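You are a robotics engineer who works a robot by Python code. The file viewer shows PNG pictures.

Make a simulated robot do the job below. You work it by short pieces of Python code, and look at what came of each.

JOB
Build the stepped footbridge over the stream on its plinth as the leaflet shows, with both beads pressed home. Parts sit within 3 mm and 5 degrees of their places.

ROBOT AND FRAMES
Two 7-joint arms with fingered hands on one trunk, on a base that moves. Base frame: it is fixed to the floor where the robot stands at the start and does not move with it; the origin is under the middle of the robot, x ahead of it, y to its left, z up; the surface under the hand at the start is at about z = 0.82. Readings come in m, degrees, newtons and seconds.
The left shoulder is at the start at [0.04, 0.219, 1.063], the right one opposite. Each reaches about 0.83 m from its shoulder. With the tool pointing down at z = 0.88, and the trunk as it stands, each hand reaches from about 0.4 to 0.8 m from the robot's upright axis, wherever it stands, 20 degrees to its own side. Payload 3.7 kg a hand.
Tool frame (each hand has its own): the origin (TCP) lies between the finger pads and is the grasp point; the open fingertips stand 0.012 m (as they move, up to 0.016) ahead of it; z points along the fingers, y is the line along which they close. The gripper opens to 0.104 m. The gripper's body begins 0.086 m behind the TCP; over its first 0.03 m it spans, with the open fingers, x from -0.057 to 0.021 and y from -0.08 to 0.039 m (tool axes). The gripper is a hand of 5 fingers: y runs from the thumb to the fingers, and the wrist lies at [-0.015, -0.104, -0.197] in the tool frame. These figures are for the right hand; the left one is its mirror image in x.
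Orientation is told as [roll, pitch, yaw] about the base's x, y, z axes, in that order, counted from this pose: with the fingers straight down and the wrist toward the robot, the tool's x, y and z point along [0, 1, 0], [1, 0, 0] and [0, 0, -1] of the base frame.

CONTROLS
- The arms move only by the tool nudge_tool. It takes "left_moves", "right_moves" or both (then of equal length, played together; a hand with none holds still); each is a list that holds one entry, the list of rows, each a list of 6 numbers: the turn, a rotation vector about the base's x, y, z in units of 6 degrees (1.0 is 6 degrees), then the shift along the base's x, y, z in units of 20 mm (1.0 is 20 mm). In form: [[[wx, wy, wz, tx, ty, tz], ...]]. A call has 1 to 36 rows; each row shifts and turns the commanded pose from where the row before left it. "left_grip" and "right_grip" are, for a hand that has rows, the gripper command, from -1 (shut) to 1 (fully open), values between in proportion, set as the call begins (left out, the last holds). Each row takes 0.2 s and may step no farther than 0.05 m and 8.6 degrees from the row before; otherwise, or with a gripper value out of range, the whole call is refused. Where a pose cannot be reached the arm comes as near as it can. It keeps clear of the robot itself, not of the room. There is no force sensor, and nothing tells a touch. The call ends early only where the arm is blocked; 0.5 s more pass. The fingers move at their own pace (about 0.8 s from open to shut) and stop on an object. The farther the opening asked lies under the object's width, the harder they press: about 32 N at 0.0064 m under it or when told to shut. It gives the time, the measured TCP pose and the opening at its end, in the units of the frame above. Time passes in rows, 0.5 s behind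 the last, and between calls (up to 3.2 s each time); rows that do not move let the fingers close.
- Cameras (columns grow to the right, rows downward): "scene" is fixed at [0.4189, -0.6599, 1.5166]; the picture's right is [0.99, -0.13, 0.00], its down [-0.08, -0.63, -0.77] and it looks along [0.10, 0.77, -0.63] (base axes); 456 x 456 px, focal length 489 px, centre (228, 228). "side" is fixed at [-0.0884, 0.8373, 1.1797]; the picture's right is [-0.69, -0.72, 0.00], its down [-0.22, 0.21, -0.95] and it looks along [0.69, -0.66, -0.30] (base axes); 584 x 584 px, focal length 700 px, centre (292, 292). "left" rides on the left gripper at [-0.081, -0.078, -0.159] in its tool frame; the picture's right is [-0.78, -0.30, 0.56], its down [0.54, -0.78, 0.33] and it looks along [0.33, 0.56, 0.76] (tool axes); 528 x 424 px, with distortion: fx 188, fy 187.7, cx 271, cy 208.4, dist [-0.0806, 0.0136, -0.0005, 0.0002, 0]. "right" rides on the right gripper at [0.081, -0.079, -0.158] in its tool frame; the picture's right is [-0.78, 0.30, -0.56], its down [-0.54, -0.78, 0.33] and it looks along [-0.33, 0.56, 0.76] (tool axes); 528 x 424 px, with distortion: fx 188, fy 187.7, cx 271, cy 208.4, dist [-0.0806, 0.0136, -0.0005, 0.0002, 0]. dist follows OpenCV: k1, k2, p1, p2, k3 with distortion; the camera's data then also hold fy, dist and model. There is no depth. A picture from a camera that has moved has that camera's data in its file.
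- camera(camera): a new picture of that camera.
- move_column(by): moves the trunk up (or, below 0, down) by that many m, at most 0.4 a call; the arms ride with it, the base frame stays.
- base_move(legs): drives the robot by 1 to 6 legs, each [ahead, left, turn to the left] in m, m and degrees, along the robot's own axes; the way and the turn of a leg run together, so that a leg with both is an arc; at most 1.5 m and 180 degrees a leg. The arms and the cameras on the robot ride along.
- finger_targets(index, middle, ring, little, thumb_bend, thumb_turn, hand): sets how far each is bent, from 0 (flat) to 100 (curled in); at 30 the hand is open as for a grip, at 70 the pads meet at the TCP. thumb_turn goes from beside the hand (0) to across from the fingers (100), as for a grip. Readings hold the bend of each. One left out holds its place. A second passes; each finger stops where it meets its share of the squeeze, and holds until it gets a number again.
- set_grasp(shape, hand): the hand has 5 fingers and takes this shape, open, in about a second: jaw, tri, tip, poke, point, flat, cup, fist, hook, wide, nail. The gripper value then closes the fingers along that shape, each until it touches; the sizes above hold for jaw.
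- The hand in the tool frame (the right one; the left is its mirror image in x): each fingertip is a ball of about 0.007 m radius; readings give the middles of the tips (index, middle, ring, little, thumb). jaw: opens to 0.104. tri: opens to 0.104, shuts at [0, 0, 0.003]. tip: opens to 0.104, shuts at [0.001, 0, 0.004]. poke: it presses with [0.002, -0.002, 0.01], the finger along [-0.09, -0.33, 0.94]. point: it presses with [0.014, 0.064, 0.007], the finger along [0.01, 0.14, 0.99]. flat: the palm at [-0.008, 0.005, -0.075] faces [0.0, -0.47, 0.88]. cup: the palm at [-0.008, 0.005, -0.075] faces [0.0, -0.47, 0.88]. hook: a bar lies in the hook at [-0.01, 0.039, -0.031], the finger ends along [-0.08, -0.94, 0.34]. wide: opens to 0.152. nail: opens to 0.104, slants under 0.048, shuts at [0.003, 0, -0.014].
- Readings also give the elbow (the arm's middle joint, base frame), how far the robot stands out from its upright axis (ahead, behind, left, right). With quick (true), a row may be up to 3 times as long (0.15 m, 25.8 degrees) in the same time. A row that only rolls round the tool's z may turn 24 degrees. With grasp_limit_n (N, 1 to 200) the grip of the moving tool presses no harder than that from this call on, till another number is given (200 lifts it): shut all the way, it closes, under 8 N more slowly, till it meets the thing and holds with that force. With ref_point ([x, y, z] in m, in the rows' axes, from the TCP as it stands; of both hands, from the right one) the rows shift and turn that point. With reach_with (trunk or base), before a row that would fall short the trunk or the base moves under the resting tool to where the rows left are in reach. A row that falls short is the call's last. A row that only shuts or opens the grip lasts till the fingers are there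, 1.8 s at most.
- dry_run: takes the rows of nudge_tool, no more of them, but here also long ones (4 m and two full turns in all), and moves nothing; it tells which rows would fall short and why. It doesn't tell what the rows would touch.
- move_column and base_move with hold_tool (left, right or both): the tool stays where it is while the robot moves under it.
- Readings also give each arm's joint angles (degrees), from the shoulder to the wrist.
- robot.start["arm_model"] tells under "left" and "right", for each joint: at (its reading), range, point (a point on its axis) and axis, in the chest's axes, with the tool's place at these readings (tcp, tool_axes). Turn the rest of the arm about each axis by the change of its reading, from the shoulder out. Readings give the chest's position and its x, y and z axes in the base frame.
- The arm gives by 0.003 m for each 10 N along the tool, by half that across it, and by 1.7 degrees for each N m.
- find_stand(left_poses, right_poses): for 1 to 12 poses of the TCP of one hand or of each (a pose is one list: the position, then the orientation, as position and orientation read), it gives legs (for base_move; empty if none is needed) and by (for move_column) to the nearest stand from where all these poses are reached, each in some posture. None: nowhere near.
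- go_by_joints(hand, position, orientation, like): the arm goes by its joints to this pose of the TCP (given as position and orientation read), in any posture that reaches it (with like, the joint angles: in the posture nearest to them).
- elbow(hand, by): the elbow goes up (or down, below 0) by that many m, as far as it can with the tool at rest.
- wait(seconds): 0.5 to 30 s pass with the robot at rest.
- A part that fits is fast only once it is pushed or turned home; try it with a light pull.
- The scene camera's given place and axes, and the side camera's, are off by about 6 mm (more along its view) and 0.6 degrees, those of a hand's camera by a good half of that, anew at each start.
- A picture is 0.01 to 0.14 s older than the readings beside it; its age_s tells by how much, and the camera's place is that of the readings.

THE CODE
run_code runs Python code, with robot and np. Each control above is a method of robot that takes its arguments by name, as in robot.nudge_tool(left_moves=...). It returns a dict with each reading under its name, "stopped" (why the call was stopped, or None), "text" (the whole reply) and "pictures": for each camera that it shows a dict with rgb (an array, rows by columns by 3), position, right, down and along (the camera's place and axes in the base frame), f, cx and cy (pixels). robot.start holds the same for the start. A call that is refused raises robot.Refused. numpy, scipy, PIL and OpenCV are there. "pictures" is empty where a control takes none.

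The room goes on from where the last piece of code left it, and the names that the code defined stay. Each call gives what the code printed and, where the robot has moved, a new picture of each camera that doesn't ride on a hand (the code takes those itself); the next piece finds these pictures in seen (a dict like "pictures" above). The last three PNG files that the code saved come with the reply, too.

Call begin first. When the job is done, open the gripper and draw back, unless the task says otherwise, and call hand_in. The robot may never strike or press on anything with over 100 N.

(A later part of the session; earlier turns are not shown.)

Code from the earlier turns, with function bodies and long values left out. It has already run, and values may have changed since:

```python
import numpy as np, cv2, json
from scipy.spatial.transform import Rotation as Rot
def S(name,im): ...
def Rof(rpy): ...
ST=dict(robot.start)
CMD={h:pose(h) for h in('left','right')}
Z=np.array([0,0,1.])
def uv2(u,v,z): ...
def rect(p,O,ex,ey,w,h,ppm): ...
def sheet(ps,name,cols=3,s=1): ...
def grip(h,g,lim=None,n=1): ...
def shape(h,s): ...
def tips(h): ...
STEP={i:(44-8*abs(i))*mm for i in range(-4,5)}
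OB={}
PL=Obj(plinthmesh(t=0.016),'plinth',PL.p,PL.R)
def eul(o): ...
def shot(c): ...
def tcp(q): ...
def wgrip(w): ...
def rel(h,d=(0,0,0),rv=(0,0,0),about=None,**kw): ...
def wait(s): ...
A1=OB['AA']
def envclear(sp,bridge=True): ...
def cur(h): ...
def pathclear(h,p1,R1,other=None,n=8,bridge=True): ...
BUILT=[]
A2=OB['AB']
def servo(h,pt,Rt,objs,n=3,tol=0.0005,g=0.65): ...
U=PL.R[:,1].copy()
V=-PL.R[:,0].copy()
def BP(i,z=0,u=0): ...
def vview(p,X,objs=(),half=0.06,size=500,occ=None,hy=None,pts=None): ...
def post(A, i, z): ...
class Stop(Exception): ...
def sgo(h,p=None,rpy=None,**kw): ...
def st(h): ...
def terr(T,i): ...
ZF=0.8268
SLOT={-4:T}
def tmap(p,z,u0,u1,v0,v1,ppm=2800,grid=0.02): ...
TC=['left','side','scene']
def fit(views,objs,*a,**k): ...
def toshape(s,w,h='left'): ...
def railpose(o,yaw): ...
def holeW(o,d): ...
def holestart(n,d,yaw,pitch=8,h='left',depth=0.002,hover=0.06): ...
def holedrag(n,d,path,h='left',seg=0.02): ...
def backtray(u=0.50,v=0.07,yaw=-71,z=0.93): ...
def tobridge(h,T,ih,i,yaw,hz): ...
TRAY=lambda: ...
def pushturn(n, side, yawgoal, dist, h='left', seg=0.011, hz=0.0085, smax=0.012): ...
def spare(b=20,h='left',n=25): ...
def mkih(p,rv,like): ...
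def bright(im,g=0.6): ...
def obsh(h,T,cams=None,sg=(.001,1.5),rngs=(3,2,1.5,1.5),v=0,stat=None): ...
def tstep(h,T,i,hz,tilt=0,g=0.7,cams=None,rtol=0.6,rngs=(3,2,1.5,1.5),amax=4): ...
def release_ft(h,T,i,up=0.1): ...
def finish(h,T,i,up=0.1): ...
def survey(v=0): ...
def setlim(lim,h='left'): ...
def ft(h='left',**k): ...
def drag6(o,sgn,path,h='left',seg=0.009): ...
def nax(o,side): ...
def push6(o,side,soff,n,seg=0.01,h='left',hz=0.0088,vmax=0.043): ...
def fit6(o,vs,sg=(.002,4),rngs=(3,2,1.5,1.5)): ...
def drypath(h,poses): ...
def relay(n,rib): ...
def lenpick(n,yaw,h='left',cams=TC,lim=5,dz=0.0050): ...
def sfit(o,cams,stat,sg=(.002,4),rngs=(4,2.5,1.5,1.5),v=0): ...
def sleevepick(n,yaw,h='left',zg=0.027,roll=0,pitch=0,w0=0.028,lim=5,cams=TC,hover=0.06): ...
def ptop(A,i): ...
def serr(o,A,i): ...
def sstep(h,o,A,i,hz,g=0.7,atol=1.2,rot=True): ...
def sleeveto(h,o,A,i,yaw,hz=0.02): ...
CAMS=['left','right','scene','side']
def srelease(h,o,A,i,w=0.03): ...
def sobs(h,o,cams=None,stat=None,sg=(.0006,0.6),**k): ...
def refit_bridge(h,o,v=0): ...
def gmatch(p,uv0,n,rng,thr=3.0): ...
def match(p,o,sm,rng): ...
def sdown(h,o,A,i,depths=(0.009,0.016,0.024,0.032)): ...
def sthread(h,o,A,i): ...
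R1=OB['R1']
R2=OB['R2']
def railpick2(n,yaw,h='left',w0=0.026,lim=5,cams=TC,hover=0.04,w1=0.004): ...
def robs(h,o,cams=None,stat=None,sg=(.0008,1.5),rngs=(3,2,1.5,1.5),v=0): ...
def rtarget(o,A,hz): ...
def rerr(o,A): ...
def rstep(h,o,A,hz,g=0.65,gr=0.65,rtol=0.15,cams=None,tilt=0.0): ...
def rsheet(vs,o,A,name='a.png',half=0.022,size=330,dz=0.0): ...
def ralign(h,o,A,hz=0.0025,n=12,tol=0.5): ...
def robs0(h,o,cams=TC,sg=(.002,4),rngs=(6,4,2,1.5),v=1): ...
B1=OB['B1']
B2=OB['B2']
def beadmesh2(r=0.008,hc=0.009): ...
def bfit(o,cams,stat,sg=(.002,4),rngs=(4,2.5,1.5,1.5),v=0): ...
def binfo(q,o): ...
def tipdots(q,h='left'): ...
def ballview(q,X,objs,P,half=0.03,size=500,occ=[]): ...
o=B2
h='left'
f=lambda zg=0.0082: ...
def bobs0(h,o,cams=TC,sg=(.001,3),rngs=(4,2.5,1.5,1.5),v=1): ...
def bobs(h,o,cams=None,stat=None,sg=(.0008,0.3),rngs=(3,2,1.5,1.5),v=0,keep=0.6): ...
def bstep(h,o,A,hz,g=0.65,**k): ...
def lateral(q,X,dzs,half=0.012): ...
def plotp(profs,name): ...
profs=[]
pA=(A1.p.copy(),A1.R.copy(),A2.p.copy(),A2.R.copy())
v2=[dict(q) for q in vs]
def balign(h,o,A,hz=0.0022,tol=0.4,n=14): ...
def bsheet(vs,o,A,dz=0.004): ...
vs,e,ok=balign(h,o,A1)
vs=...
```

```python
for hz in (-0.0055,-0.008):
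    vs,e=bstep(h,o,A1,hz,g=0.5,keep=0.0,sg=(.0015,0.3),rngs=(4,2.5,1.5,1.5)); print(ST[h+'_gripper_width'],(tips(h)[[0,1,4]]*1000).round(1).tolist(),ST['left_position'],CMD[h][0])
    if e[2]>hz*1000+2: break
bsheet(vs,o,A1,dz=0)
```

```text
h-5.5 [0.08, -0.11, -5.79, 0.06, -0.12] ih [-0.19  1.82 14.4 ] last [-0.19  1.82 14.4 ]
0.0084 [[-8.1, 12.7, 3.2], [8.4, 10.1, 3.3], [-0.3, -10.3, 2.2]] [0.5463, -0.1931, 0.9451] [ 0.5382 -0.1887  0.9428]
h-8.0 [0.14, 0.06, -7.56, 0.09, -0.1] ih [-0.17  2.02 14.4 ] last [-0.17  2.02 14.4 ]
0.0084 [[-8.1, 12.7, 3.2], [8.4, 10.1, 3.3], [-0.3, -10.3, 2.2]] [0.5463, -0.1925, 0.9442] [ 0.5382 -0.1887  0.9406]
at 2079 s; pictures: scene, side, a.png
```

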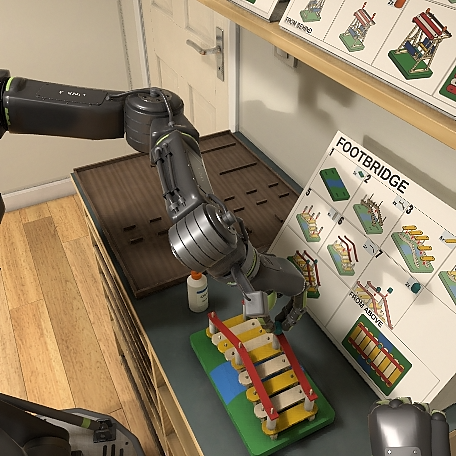

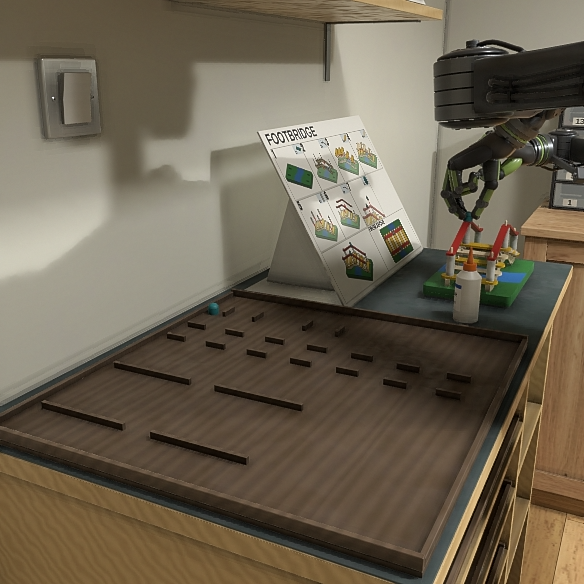

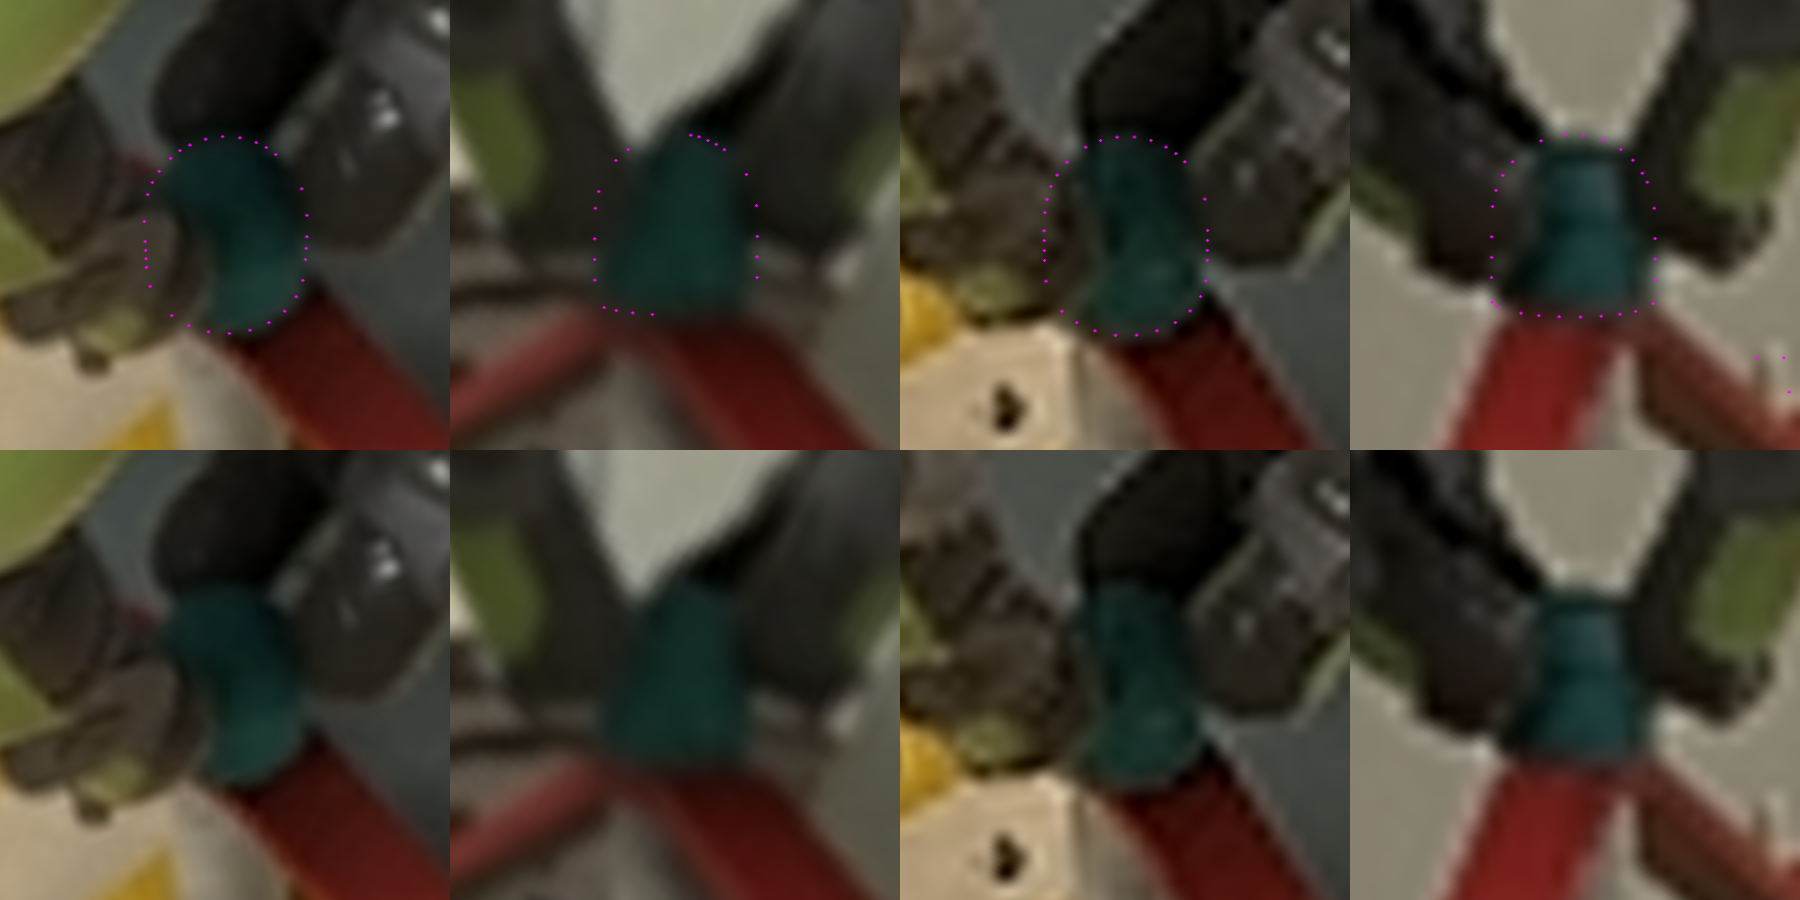

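```python
for k in range(2):
    rel(h,(0,0,-0.003),v=False); o.ih=(o.ih[0]-np.array([0,0,0.0007]),o.ih[1])
    vs=bobs(h,o,keep=0.0,sg=(.002,0.3),rngs=(4,2.5,1.5,1.5)); print(serr(o,A1,0).round(2),'ih',(o.ih[0]*1000).round(2),'tcp-cmd',((tcp(vs[0])[0]-CMD[h][0])*1000).round(1))
    print(ST[h+'_gripper_width'],(tips(h)[[0,1,4]]*1000).round(1).tolist(),ST['left_position'],CMD[h][0])
bsheet(vs,o,A1,dz=0)
```

```text
[ 0.16  0.26 -8.66  0.04 -0.15] ih [-0.23  2.18 13.35] tcp-cmd [ 8.6 -3.4  4.1]
0.0057 [[-7.3, 11.4, 3.0], [9.7, 9.1, 3.2], [-0.7, -8.1, 1.8]] [0.5462, -0.193, 0.9413] [ 0.5382 -0.1887  0.9376]
[ 1.05  0.2  -8.76  0.02 -0.2 ] ih [-0.31  2.94 11.34] tcp-cmd [ 8.7 -3.3  5. ]
0.0058 [[-7.3, 11.4, 3.0], [9.3, 10.3, 3.2], [-0.7, -8.1, 1.8]] [0.546, -0.1922, 0.9395] [ 0.5382 -0.1887  0.9346]
at 2080 s; pictures: scene, side, a.png
```

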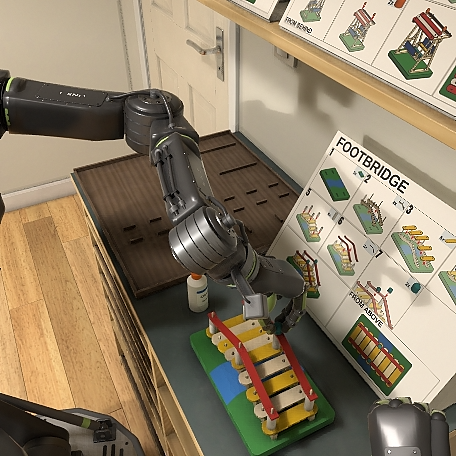

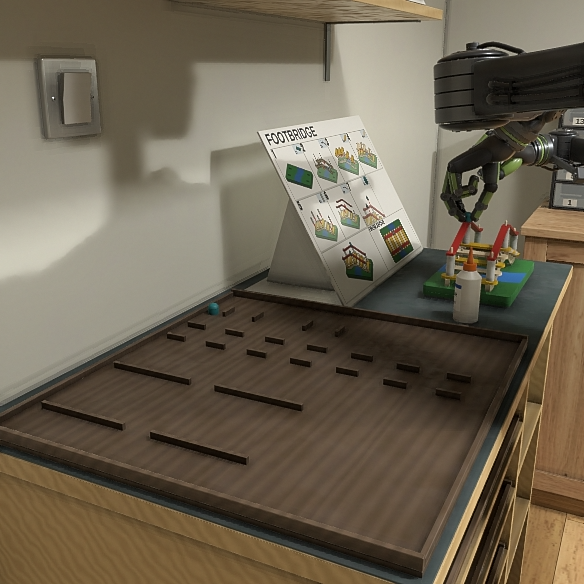

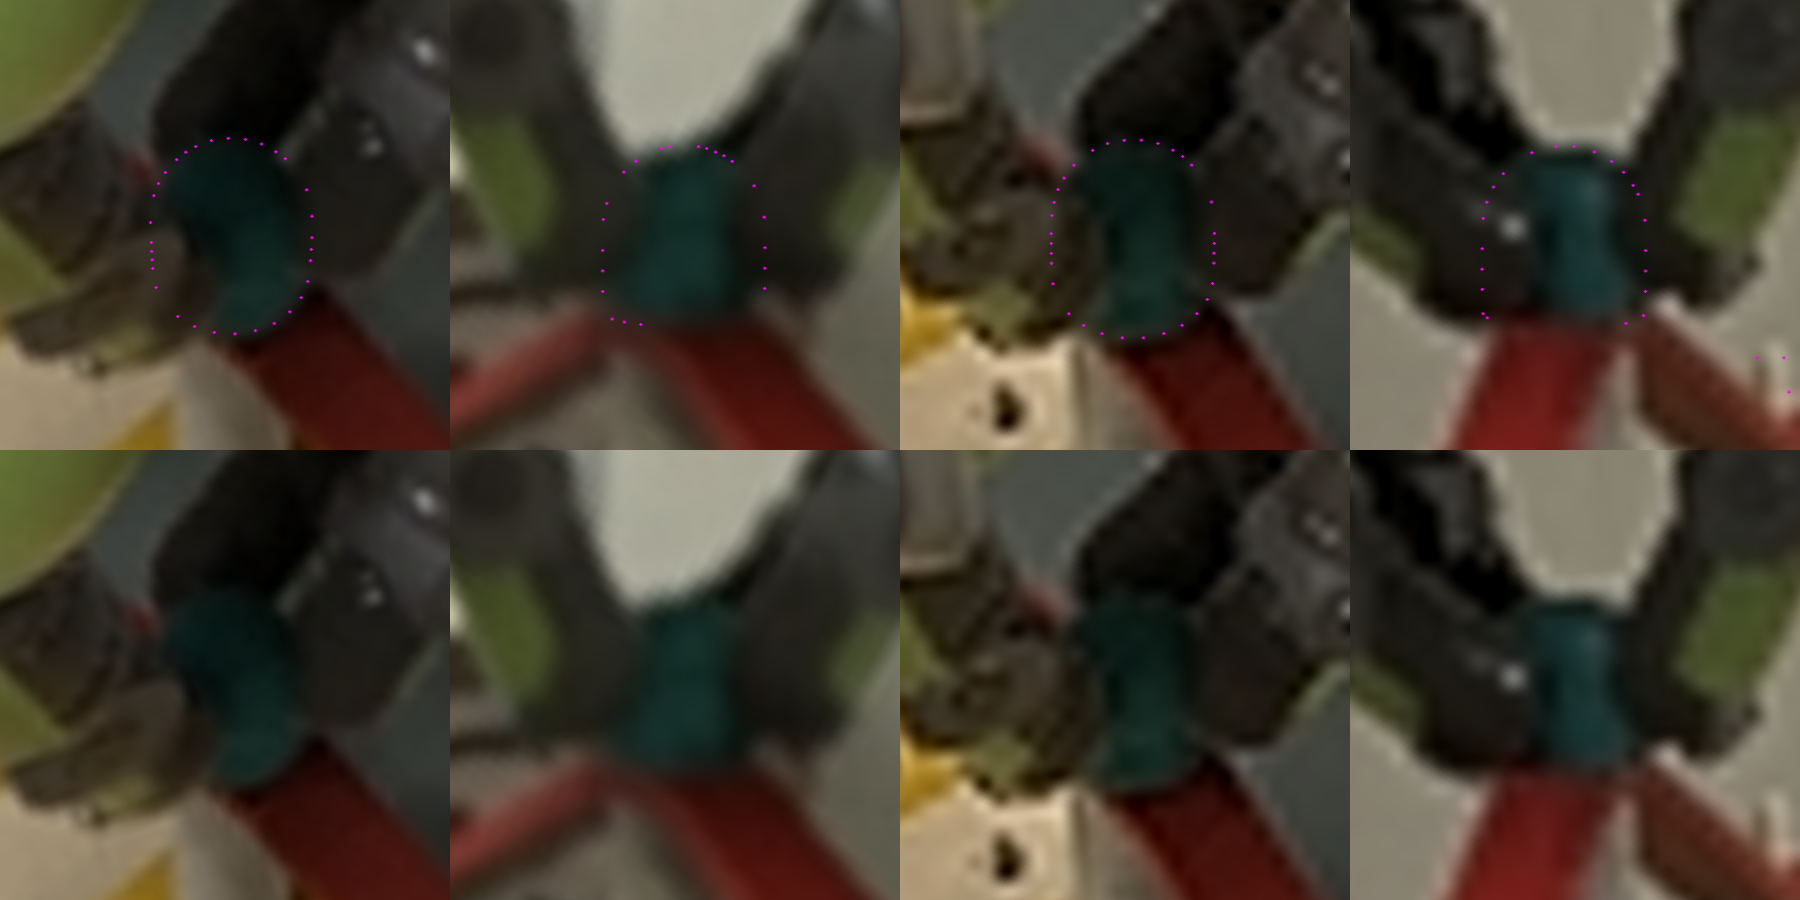

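```python
vs0=vs
rel(h,(-0.0005,0,0.0055),step=0.003,v=False); o.ih=(o.ih[0]+np.array([0,0,0.0005]),o.ih[1])
sv=[(x,x.p.copy(),x.R.copy()) for x in BUILT]
vs=bobs(h,o,keep=0.0,sg=(.002,0.3),rngs=(4,2.5,1.5,1.5)); print(serr(o,A1,0).round(2),'ih',(o.ih[0]*1000).round(2),'tcp-cmd',((tcp(vs[0])[0]-CMD[h][0])*1000).round(1))
v2=[dict(q) for q in vs]; fit(v2,[PL]+BUILT+[o],{R1:[.002]*3+[1,1,.3]},rngs=(4,2.5,1.5)); print('rail',rerr(R1,A1).round(2).tolist())
for x,p_,R_ in sv: x.p,x.R=p_,R_
sheet([vview(q,ptop(A1,0)-0.005*Z,[],half=0.03,size=450) for q in vs0[:4]]+[vview(q,ptop(A1,0)-0.005*Z,[],half=0.03,size=450) for q in vs[:4]],'a.png',cols=4)
```

```text
[-0.33 -0.66 -6.47  0.44  0.1 ] ih [-0.77  2.22 10.78] tcp-cmd [ 8.7 -3.8  1.3]
 fit 0p:178/211(0.25) 0w:15/29(0.47) 0w:3/17(0.55) 0y:53/54(0.31) 0y:28/30(0.26) 0y:34/41(0.28) 0y:60/62(0.10) 0y:51/57(0.34) 0w:27/32(0.21) 0w:26/32(0.22) 0w:50/51(0.12) 0w:48/52(0.10) 0w:13/23(0.48) 0w:7/13(0.11) 0w:8/23(0.16) 0w:7/12(0.19) 0w:17/22(0.59) 0r:98/180(0.22) 0r:187/191(0.27) 0t:18/32(0.18) 1p:83/177(0.26) 1w:18/37(0.26) 1w:25/50(0.49) 1y:72/73(0.14) 1y:7/7(0.74) 1y:4/5(0.72) 1y:69/73(0.46) 1y:41/52(0.62) 1w:9/9(0.63) 1w:30/34(0.54) 1w:39/41(0.31) 1w:19/25(0.29) 1w:10/25(0.37) 1w:10/24(0.05) 1w:15/16(0.70) 1w:24/31(0.25) 1w:24/36(0.19) 1r:116/161(0.37) 1r:126/150(0.39) 2p:146/223(0.29) 2w:13/45(0.43) 2w:18/41(0.13) 2y:68/72(0.12) 2y:26/31(0.50) 2y:41/48(0.30) 2y:64/66(0.21) 2y:53/57(0.28) 2w:31/31(0.29) 2w:34/35(0.24) 2w:41/44(0.22) 2w:43/44(0.24) 2w:17/25(0.17) 2w:17/22(0.12) 2w:5/22(0.06) 2w:14/21(0.89) 2w:25/29(0.43) 2w:23/28(0.20) 2r:87/182(0.26) 2r:183/195(0.24) 2t:16/33(0.35) 3p:137/283(0.41) 3w:8/36(1.46) 3w:26/38(0.32) 3y:27/74(0.70) 3y:45/61(0.98) 3y:19/23(0.78) 3w:14/17(0.56) 3w:19/44(0.46) 3w:7/8(1.06) 3w:17/30(0.24) 3w:21/28(0.21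) 3w:4/15(0.85) 3w:12/15(0.10) 3w:12/19(0.23) 3r:122/138(0.23) 3r:120/141(0.26) 3t:15/24(1.68)
rail [[0.28, -0.9, -9.93], [-0.46, -1.2, -10.85], [-0.36, -0.89, -11.76]]
at 2081 s; pictures: scene, side, a.png
```

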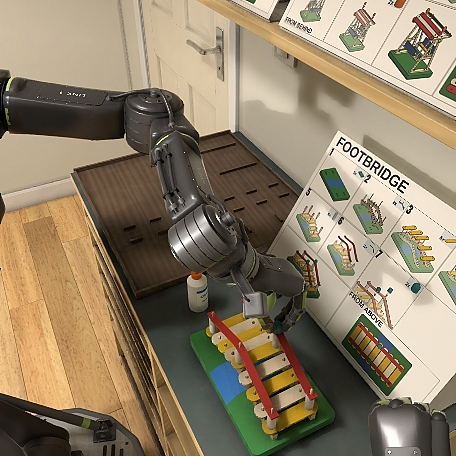

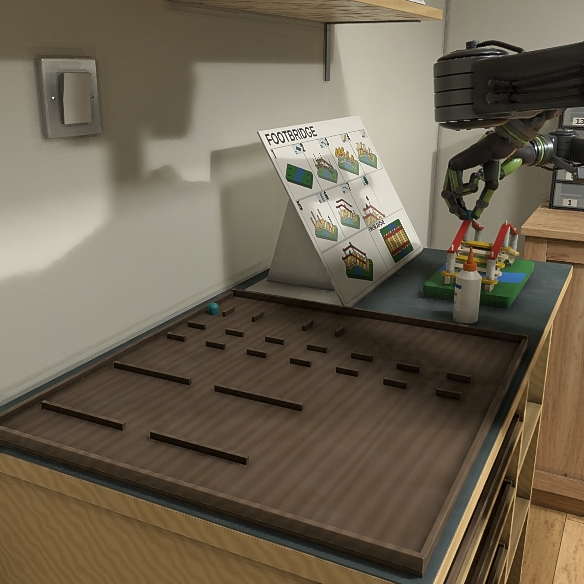

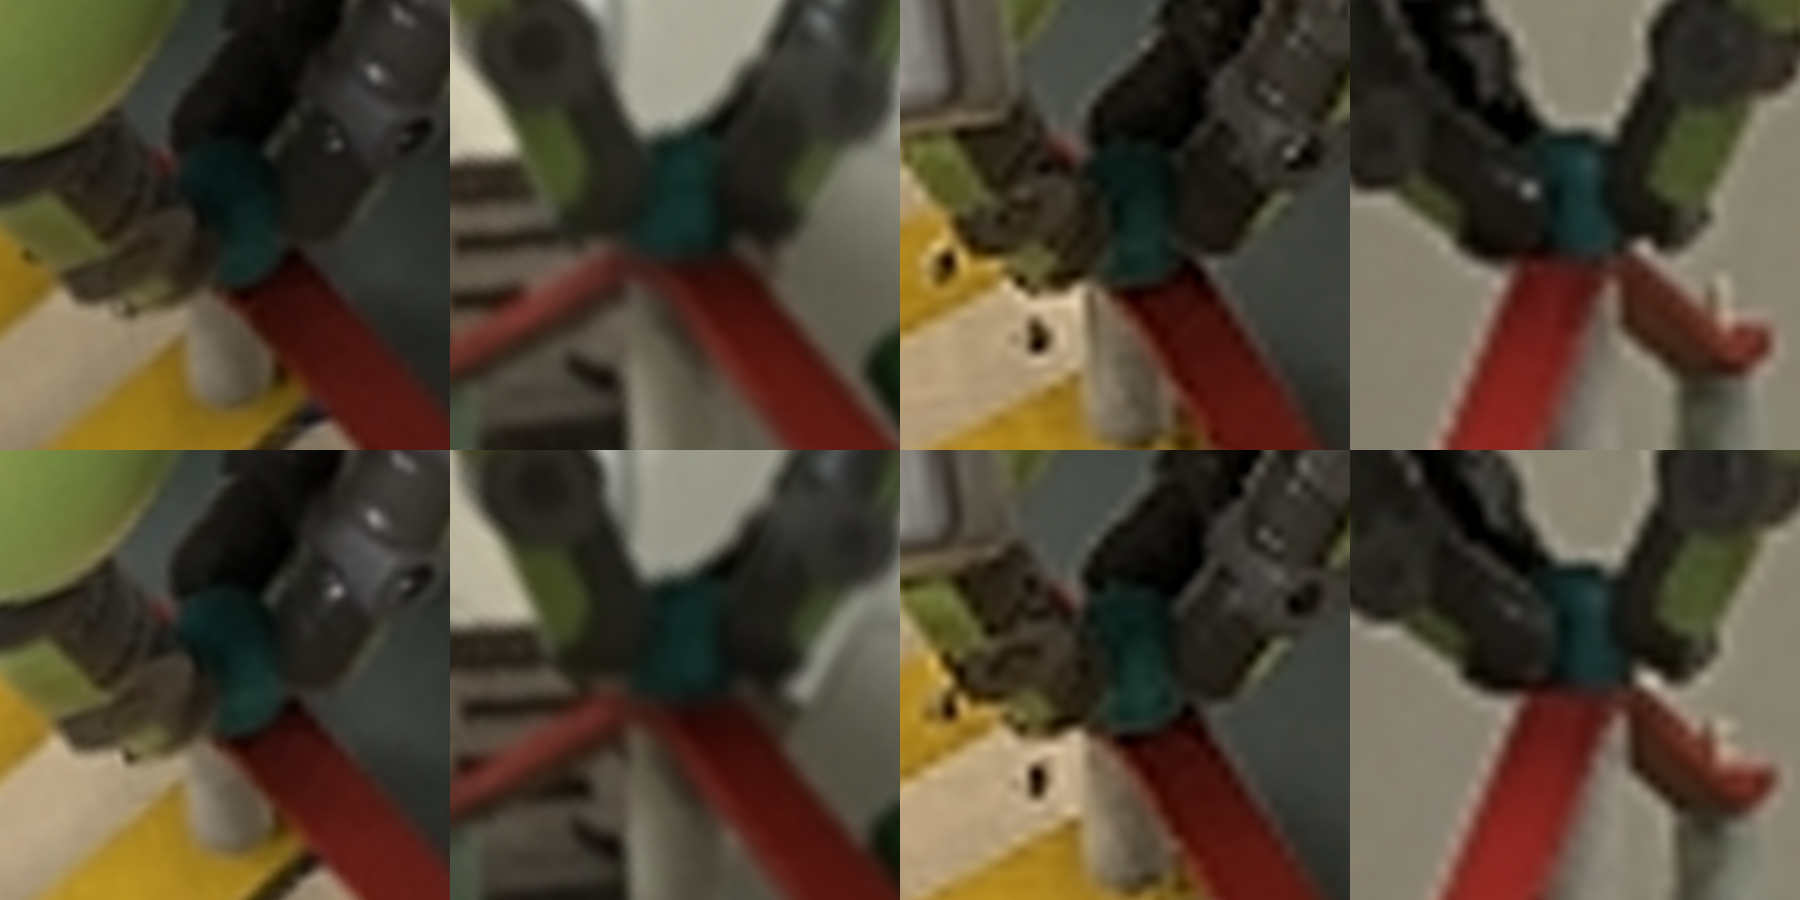

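```python
rel(h,(0.0003,0.0003,-0.0075),step=0.003,v=False); o.ih=(o.ih[0]-np.array([0,0,0.0007]),o.ih[1])
vs=bobs(h,o,keep=0.0,sg=(.002,0.3),rngs=(4,2.5,1.5,1.5)); print(serr(o,A1,0).round(2),'ih',(o.ih[0]*1000).round(2),'tcp-cmd',((tcp(vs[0])[0]-CMD[h][0])*1000).round(1))
rel(h,(0,0,0.002),v=False)
grip(h,wgrip(0.028),lim=200); wait(0.5); rel(h,(0,0,0.02),step=0.007,v=False); rel(h,(0,0,0.99-CMD[h][0][2]),step=0.015,v=False)
sgo(h,uv2(0.46,-0.25,1.0),(0,0,10))
o.p=ptop(A1,0)-0.0085*Z; o.R=np.eye(3)
def fullsurvey(extra=(),cams=None,v=0):
    vs=[shot(c) for c in (cams or CAMS)]; fr={A1:[.0005]*3+[1,.2,.2],A2:[.0005]*3+[1,.2,.2]}
    for t in SLOT.values(): fr[t]=[.0007]*3+[1.5,1,1]
    for n in ('S1','S2','S3','S4','S5','S6'): fr[OB[n]]=[.0007]*3+[1,1,.001]
    for r in (R1,R2): fr[r]=[.0007]*3+[1,.5,.5]
    for b in extra: fr[b]=[.001]*3+[1,1,.001]
    objs=[PL]+BUILT+[b for b in extra if b not in BUILT]
    fit(vs,objs,fr,v=v,rngs=(3,2,1.5,1.5))
    for A in(A2,A1):
        print('arch',[((post(A,i,z)-BP(i,z,0))@np.c_[U,V]*1000).round(1).tolist() for i,z in((-4,0),(4,0),(0,0.094))],'z',round((A.p[2]-PL.p[2])*1000,2),eul(A))
    for i in sorted(SLOT): print(i,terr(SLOT[i],i).round(1).tolist(),end=' | ')
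    print()
    for n,A,i in (('S1',A1,4),('S2',A2,4),('S3',A1,0),('S5',A2,0),('S4',A1,-4),('S6',A2,-4)):
        e=serr(OB[n],A,i); e[2]+=46.6; print(n,e.round(1).tolist(),end=' | ')
    print()
    for r,A in ((R1,A1),(R2,A2)): print('rail',(rerr(r,A)+[0,0,12.6]).round(1).tolist())
    for b,A,r in ((B2,A1,R1),(B1,A2,R2)):
        if b in extra: print('bead',serr(b,A,0).round(2),'gap over rail',round((b.p[2]-r.W([0,0,0.036])[2])*1000,2))
    return vs
vs=fullsurvey([B2])
sheet([vview(q,ptop(A1,0)-0.003*Z,[B2,R1],half=0.025,size=450) for q in vs[:4]]+[vview(q,BP(0,0.04),[],half=0.13,size=450) for q in vs[:4]],'a.png',cols=4)
```

```text
[ 1.49  0.16 -8.64 -0.11 -0.32] ih [0.15 3.98 8.84] tcp-cmd [ 8.5 -4.3  4.6]
arch [[-31.8, -0.3], [-32.0, -0.3], [-32.7, -0.3]] z -0.11 [ -0.5  -0.  109.3]
arch [[32.3, 0.4], [31.7, 0.4], [31.7, 0.3]] z 0.02 [ -0.2  -0.1 109.4]
-4 [[-0.3, -0.2, -0.4], [-0.4, -0.6, -0.3]] | -3 [[-0.0, -0.4, -0.3], [-0.1, -0.4, -0.3]] | -2 [[0.2, -0.3, -0.3], [0.1, -0.3, -0.3]] | -1 [[0.4, 0.2, -0.3], [0.3, -0.1, -0.3]] | 0 [[0.2, 0.1, -0.2], [0.1, -1.2, 0.2]] | 1 [[0.2, -0.3, -0.2], [0.2, -0.3, -0.1]] | 2 [[0.2, 0.3, -0.3], [0.2, -0.5, -0.0]] | 3 [[0.3, -0.5, 0.1], [0.4, -0.6, 0.2]] | 4 [[0.4, 0.0, -0.2], [0.6, -0.4, -0.2]] | 
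S1 [0.6, 0.2, -0.6, -0.4, 0.6] | S2 [0.3, 0.4, -0.4, 0.5, -1.1] | S3 [0.4, 0.7, 2.1, 0.3, 1.3] | S5 [0.3, 0.9, 1.9, 0.2, -0.4] | S4 [0.8, 0.3, 2.0, -0.3, -0.5] | S6 [0.6, 0.6, 1.4, 0.0, -0.9] | 
rail [[1.0, 0.7, 0.2], [0.9, 0.7, 0.1], [1.0, 0.7, 0.0]]
rail [[0.7, -0.5, -0.1], [0.6, -0.6, -0.2], [0.6, -0.5, -0.4]]
bead [ 0.7   0.19 -8.49  0.42  0.22] gap over rail 0.02
at 2091 s; pictures: scene, side, a.png
```

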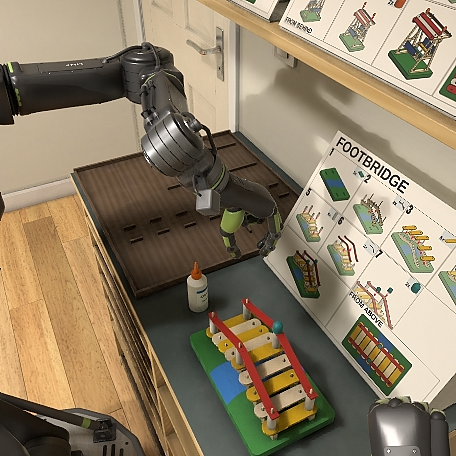

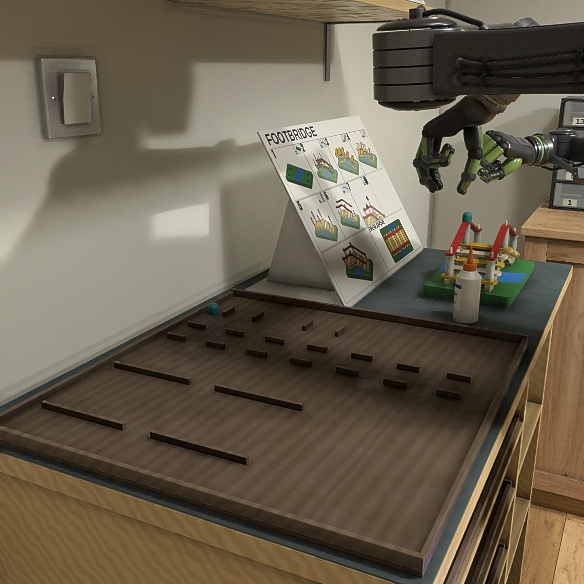

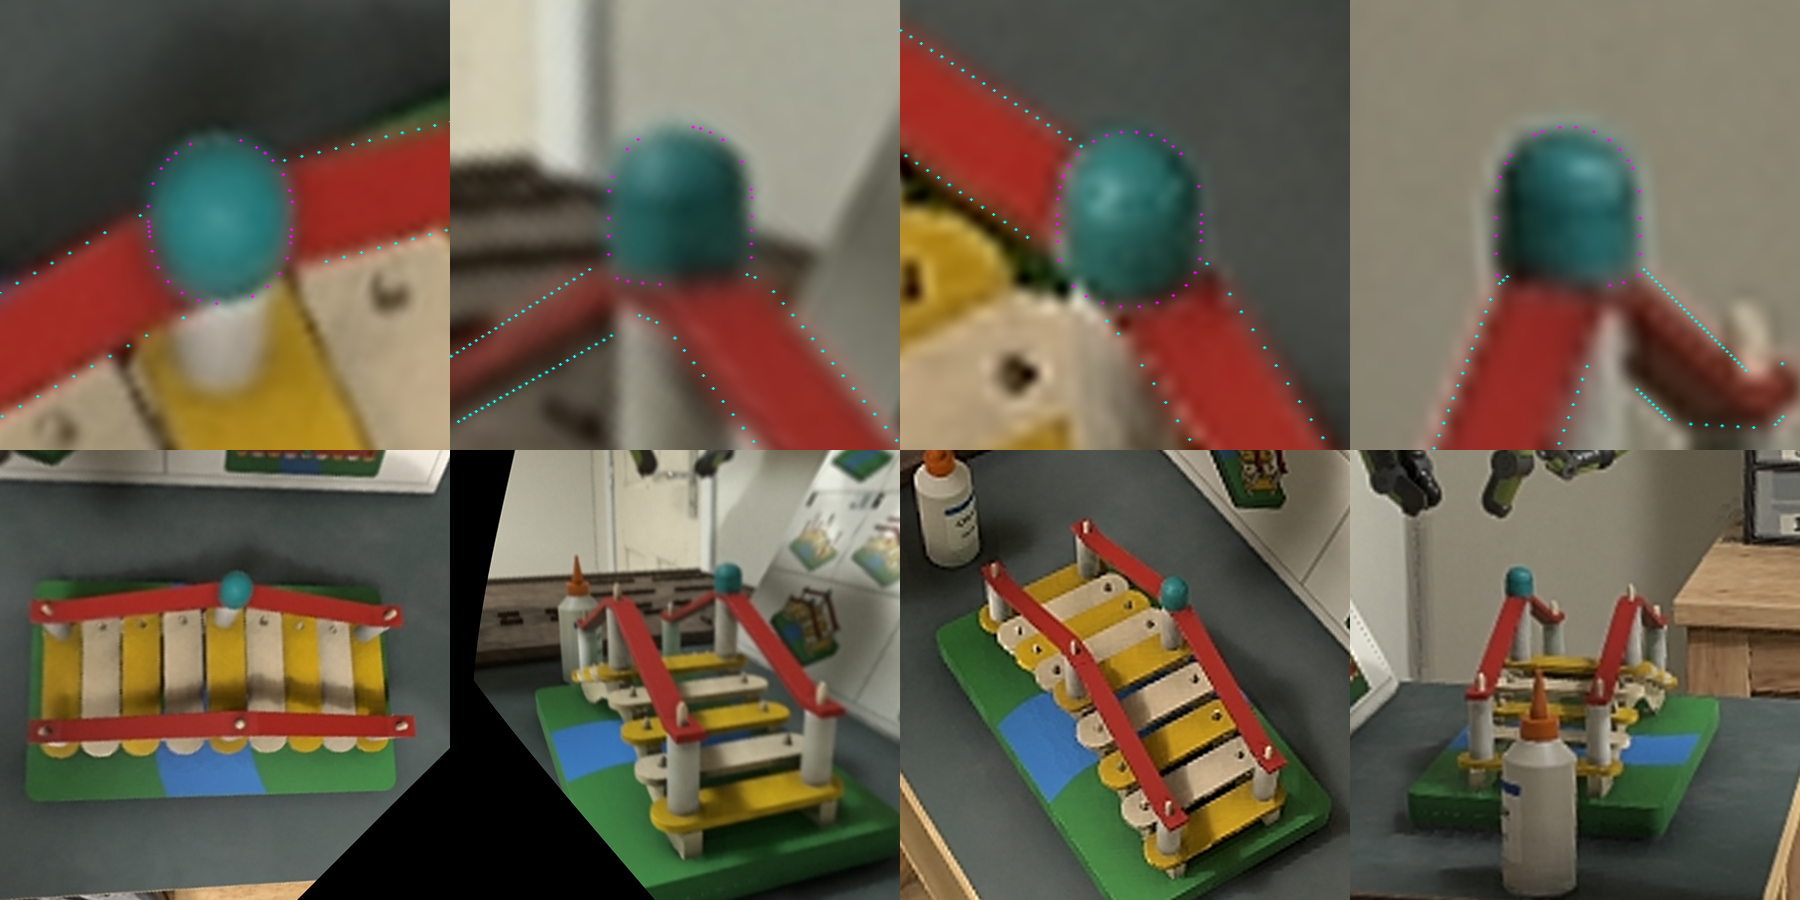

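```python
for n,A,i in (('S1',A1,4),('S2',A2,4),('S3',A1,0),('S5',A2,0),('S4',A1,-4),('S6',A2,-4)):
    OB[n].p[2]=post(A,i,STEP[i]+0.004)[2]
BUILT.append(B2); o=B1
sgo(h,uv2(0.49,0.0,0.99),(0,0,10)); sgo(h,uv2(0.58,0.04,0.93),(0,0,19))
w=uv2(0.69,0.035,0.89); print(pathclear(h,w,Rof([0,0,19]))); sgo(h,w,(0,0,19),step=0.015); st(h)
vs=[shot(c) for c in TC]; fit(vs,[o],{o:[.002,.002,.00001,.001,.001,.001]},v=1,rngs=(4,2.5,1.5)); print(o.p@U,o.p@V)
sheet([tmap(vs[k],ZF+0.008,0.67,0.81,-0.09,0.06,ppm=4200,grid=0.01) for k in (0,1,2)],'a.png',cols=3)
S('b.png',cv2.resize(np.asarray(vs[0]['rgb']).astype(np.uint8),None,fx=2.2,fy=2.2,interpolation=cv2.INTER_CUBIC))
```

```text
(np.float64(0.010000000000000037), 'tray')
left [0.647 0.257 0.893] elbow [0.2783, 0.3558, 1.146] q [76.4, 52.0, -87.8, 80.0, 51.7, -57.3, 59.0] clear (np.float64(0.013), 'tray')
 fit 0t:27/31(0.17) 1t:29/29(0.12)
0.7416939300871352 -0.008050130960184655
at 2098 s; pictures: scene, side, a.png, b.png
```

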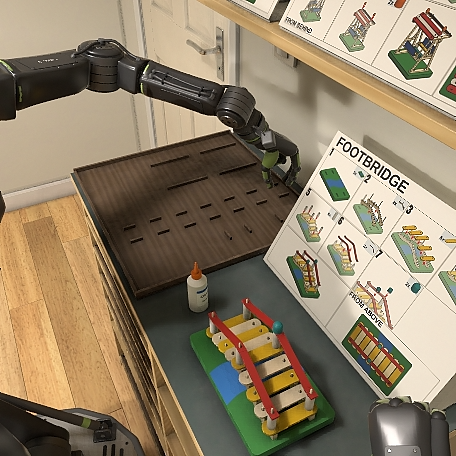

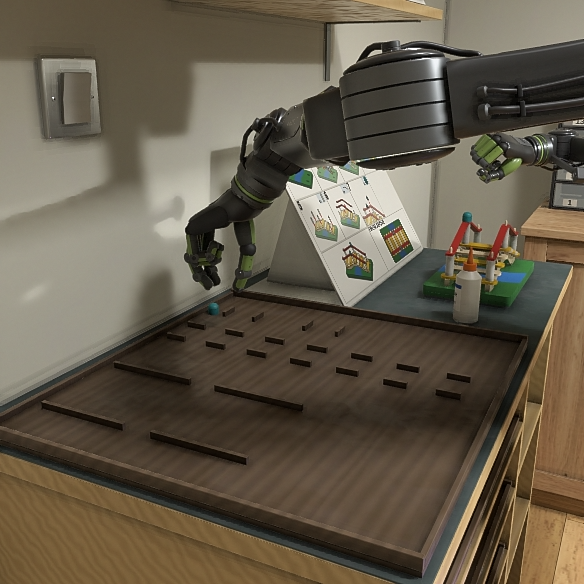

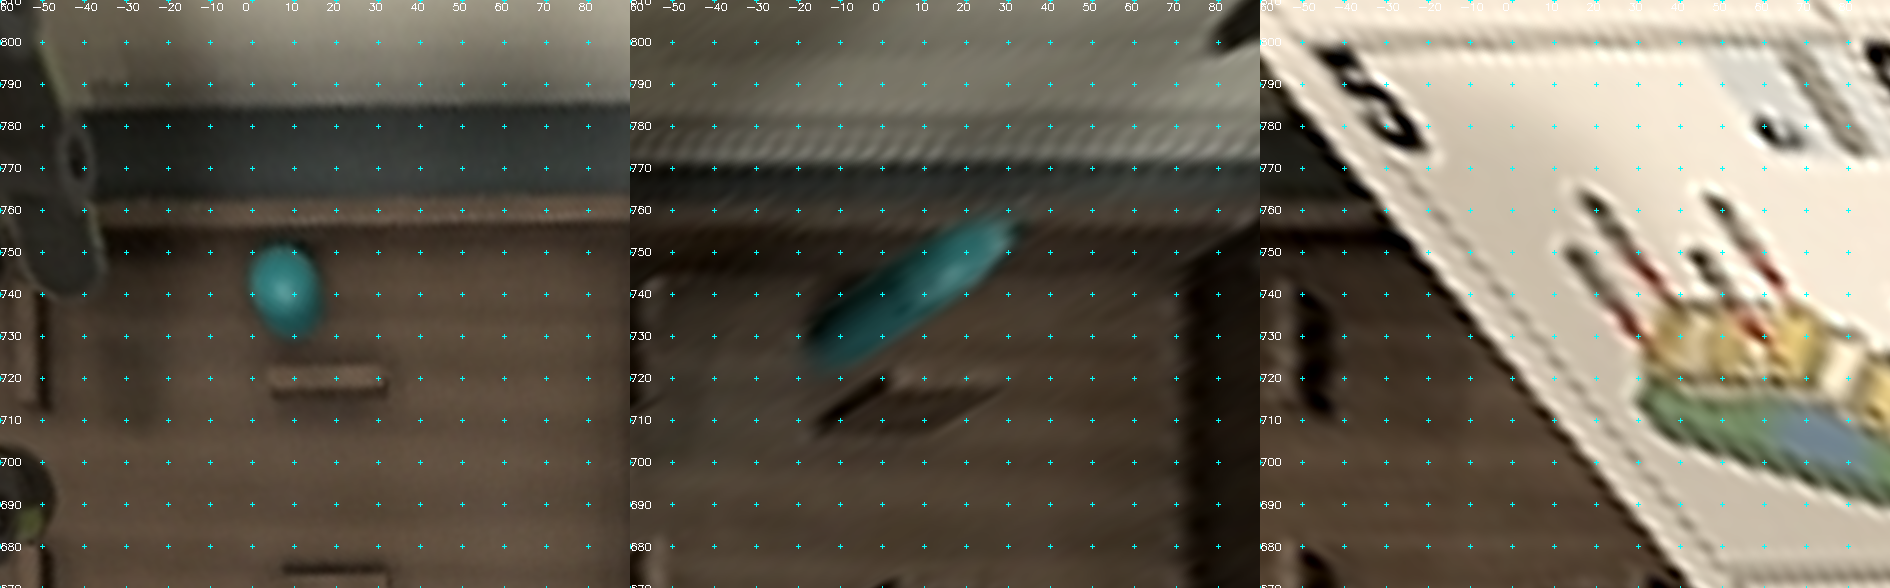

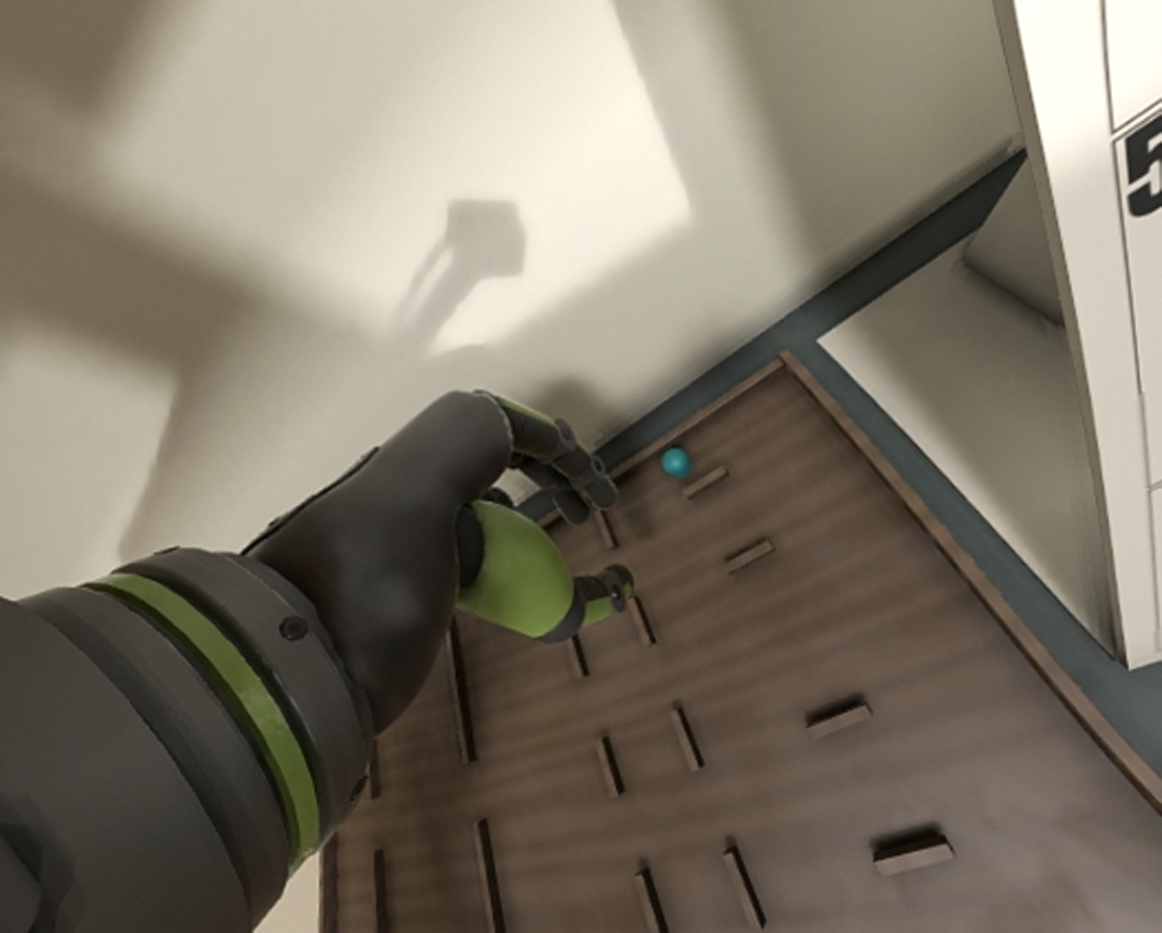

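```python
sgo(h,uv2(0.62,0.03,0.90),(0,0,0),step=0.02)
shape(h,'jaw'); toshape('tip',0.028,h); print(ST[h+'_gripper_width'],(tips(h)*1000).round(1).tolist())
grip(h,wgrip(0.014),lim=200); wait(0.5); print(ST[h+'_gripper_width'],(tips(h)*1000).round(1).tolist()); T14=tips(h).copy()
grip(h,wgrip(0.026),lim=200); wait(0.5); print(ST[h+'_gripper_width'],(tips(h)*1000).round(1).tolist()); T26=tips(h).copy()
Ry=lambda a: Rot.from_rotvec([0,np.radians(a),0]).as_matrix()
for yaw,th in ((-56,28),(-62,28),(-68,28),(-62,35)):
    Rt=Rof([0,0,yaw])@Ry(th); pt=o.p+0.008*Z-Rt@((T14[0]+T14[4])/2)
    print(yaw,th,drypath(h,[(pt+0.05*Z-0.06*U,Rt),(pt+0.03*Z,Rt),(pt,Rt)]),[((pt+Rt@t-o.p)@np.c_[U,V,Z]*1000).round(1).tolist() for t in T26])
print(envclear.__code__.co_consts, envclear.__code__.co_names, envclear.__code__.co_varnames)
```

```text
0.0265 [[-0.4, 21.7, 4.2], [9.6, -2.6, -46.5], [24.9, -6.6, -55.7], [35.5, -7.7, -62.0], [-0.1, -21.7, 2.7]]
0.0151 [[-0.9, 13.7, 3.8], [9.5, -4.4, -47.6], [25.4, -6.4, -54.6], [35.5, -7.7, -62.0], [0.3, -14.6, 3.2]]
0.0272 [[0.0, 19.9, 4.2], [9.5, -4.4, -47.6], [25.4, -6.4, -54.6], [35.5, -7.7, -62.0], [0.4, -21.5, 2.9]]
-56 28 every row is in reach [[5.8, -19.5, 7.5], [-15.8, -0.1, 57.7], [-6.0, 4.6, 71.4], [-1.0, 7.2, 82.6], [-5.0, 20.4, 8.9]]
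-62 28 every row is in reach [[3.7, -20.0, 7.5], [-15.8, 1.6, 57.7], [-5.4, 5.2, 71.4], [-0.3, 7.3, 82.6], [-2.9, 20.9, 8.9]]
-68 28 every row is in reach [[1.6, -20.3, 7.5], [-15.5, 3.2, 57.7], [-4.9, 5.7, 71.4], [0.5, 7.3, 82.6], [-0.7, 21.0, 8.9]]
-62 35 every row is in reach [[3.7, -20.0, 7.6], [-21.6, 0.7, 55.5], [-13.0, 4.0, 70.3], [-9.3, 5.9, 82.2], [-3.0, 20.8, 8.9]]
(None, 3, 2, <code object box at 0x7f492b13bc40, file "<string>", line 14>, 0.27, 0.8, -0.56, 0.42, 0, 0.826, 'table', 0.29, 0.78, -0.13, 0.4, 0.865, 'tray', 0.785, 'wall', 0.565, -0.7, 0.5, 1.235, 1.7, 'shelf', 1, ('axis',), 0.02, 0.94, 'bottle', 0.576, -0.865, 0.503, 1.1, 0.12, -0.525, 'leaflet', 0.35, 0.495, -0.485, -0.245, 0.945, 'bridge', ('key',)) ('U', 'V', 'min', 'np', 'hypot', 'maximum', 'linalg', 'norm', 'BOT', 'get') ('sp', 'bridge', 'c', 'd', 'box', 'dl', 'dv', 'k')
at 2106 s; pictures: scene, side
```

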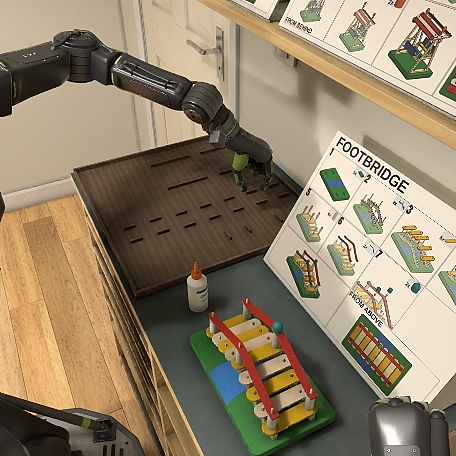

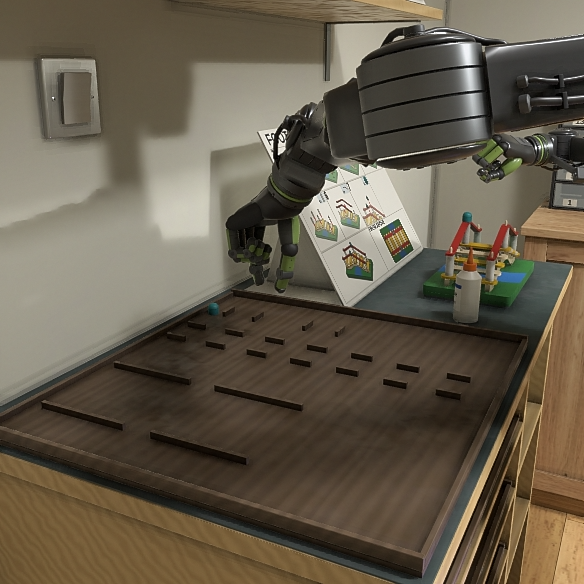

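```python
Rt=Rof([0,0,-68])@Ry(28); TPC=np.array([-0.0003,-0.0004,0.0036]); f=lambda zg=0.0082: o.p+zg*Z-Rt@TPC
for w in (uv2(0.64,0.02,0.90),f()+0.05*Z-0.03*U,f()+0.03*Z):
    c=pathclear(h,w,Rt); print(c)
    if c[0]<0.0 and c[1]!='tray': raise Stop('path')
    sgo(h,w,Rt,step=0.015,astep=4); st(h)
q=servo(h,f()+0.025*Z,Rt,[o],2,0.0007)
vs=[shot(c) for c in TC[:2]]; vs[0]['sig']=(0.0015,0.25); fit(vs,[o],v=1); t,R=tcp(vs[0]); P=t+tips(h)[[0,4]]@R.T; print(((P-o.p)@np.c_[U,V,Z]*1000).round(1))
sheet([ballview(x,o.p+0.02*Z,[o],P,half=0.07,size=700) for x in vs],'a.png',cols=2)
```

```text
(np.float64(0.02079945651783291), 'tray')
left [0.606 0.224 0.904] elbow [0.2254, 0.3961, 1.1617] q [79.5, 64.1, -94.9, 89.0, 99.7, -31.5, -61.4] clear (np.float64(0.029), 'tray')
(np.float64(0.013020520006486486), 'tray')
left [0.682 0.222 0.892] elbow [0.2827, 0.351, 1.1384] q [75.7, 50.3, -88.0, 66.2, 109.0, -36.8, -75.5] clear (np.float64(0.017), 'tray')
(np.float64(-0.006979479993513532), 'tray')
left [0.709 0.231 0.872] elbow [0.3067, 0.3221, 1.1186] q [72.4, 43.2, -83.3, 52.0, 113.8, -40.0, -86.2] clear (np.float64(-0.003), 'tray')
  servo 2 err mm [-0.66  1.2   0.27] deg [-0.23  0.26  0.23] sd [1.1  0.23 0.84]
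 fit 0t:29/30(0.26) 1t:29/29(0.12)
[[  1.6 -21.6  32.5]
 [ -0.5  19.8  34. ]]
at 2114 s; pictures: scene, side, a.png
```

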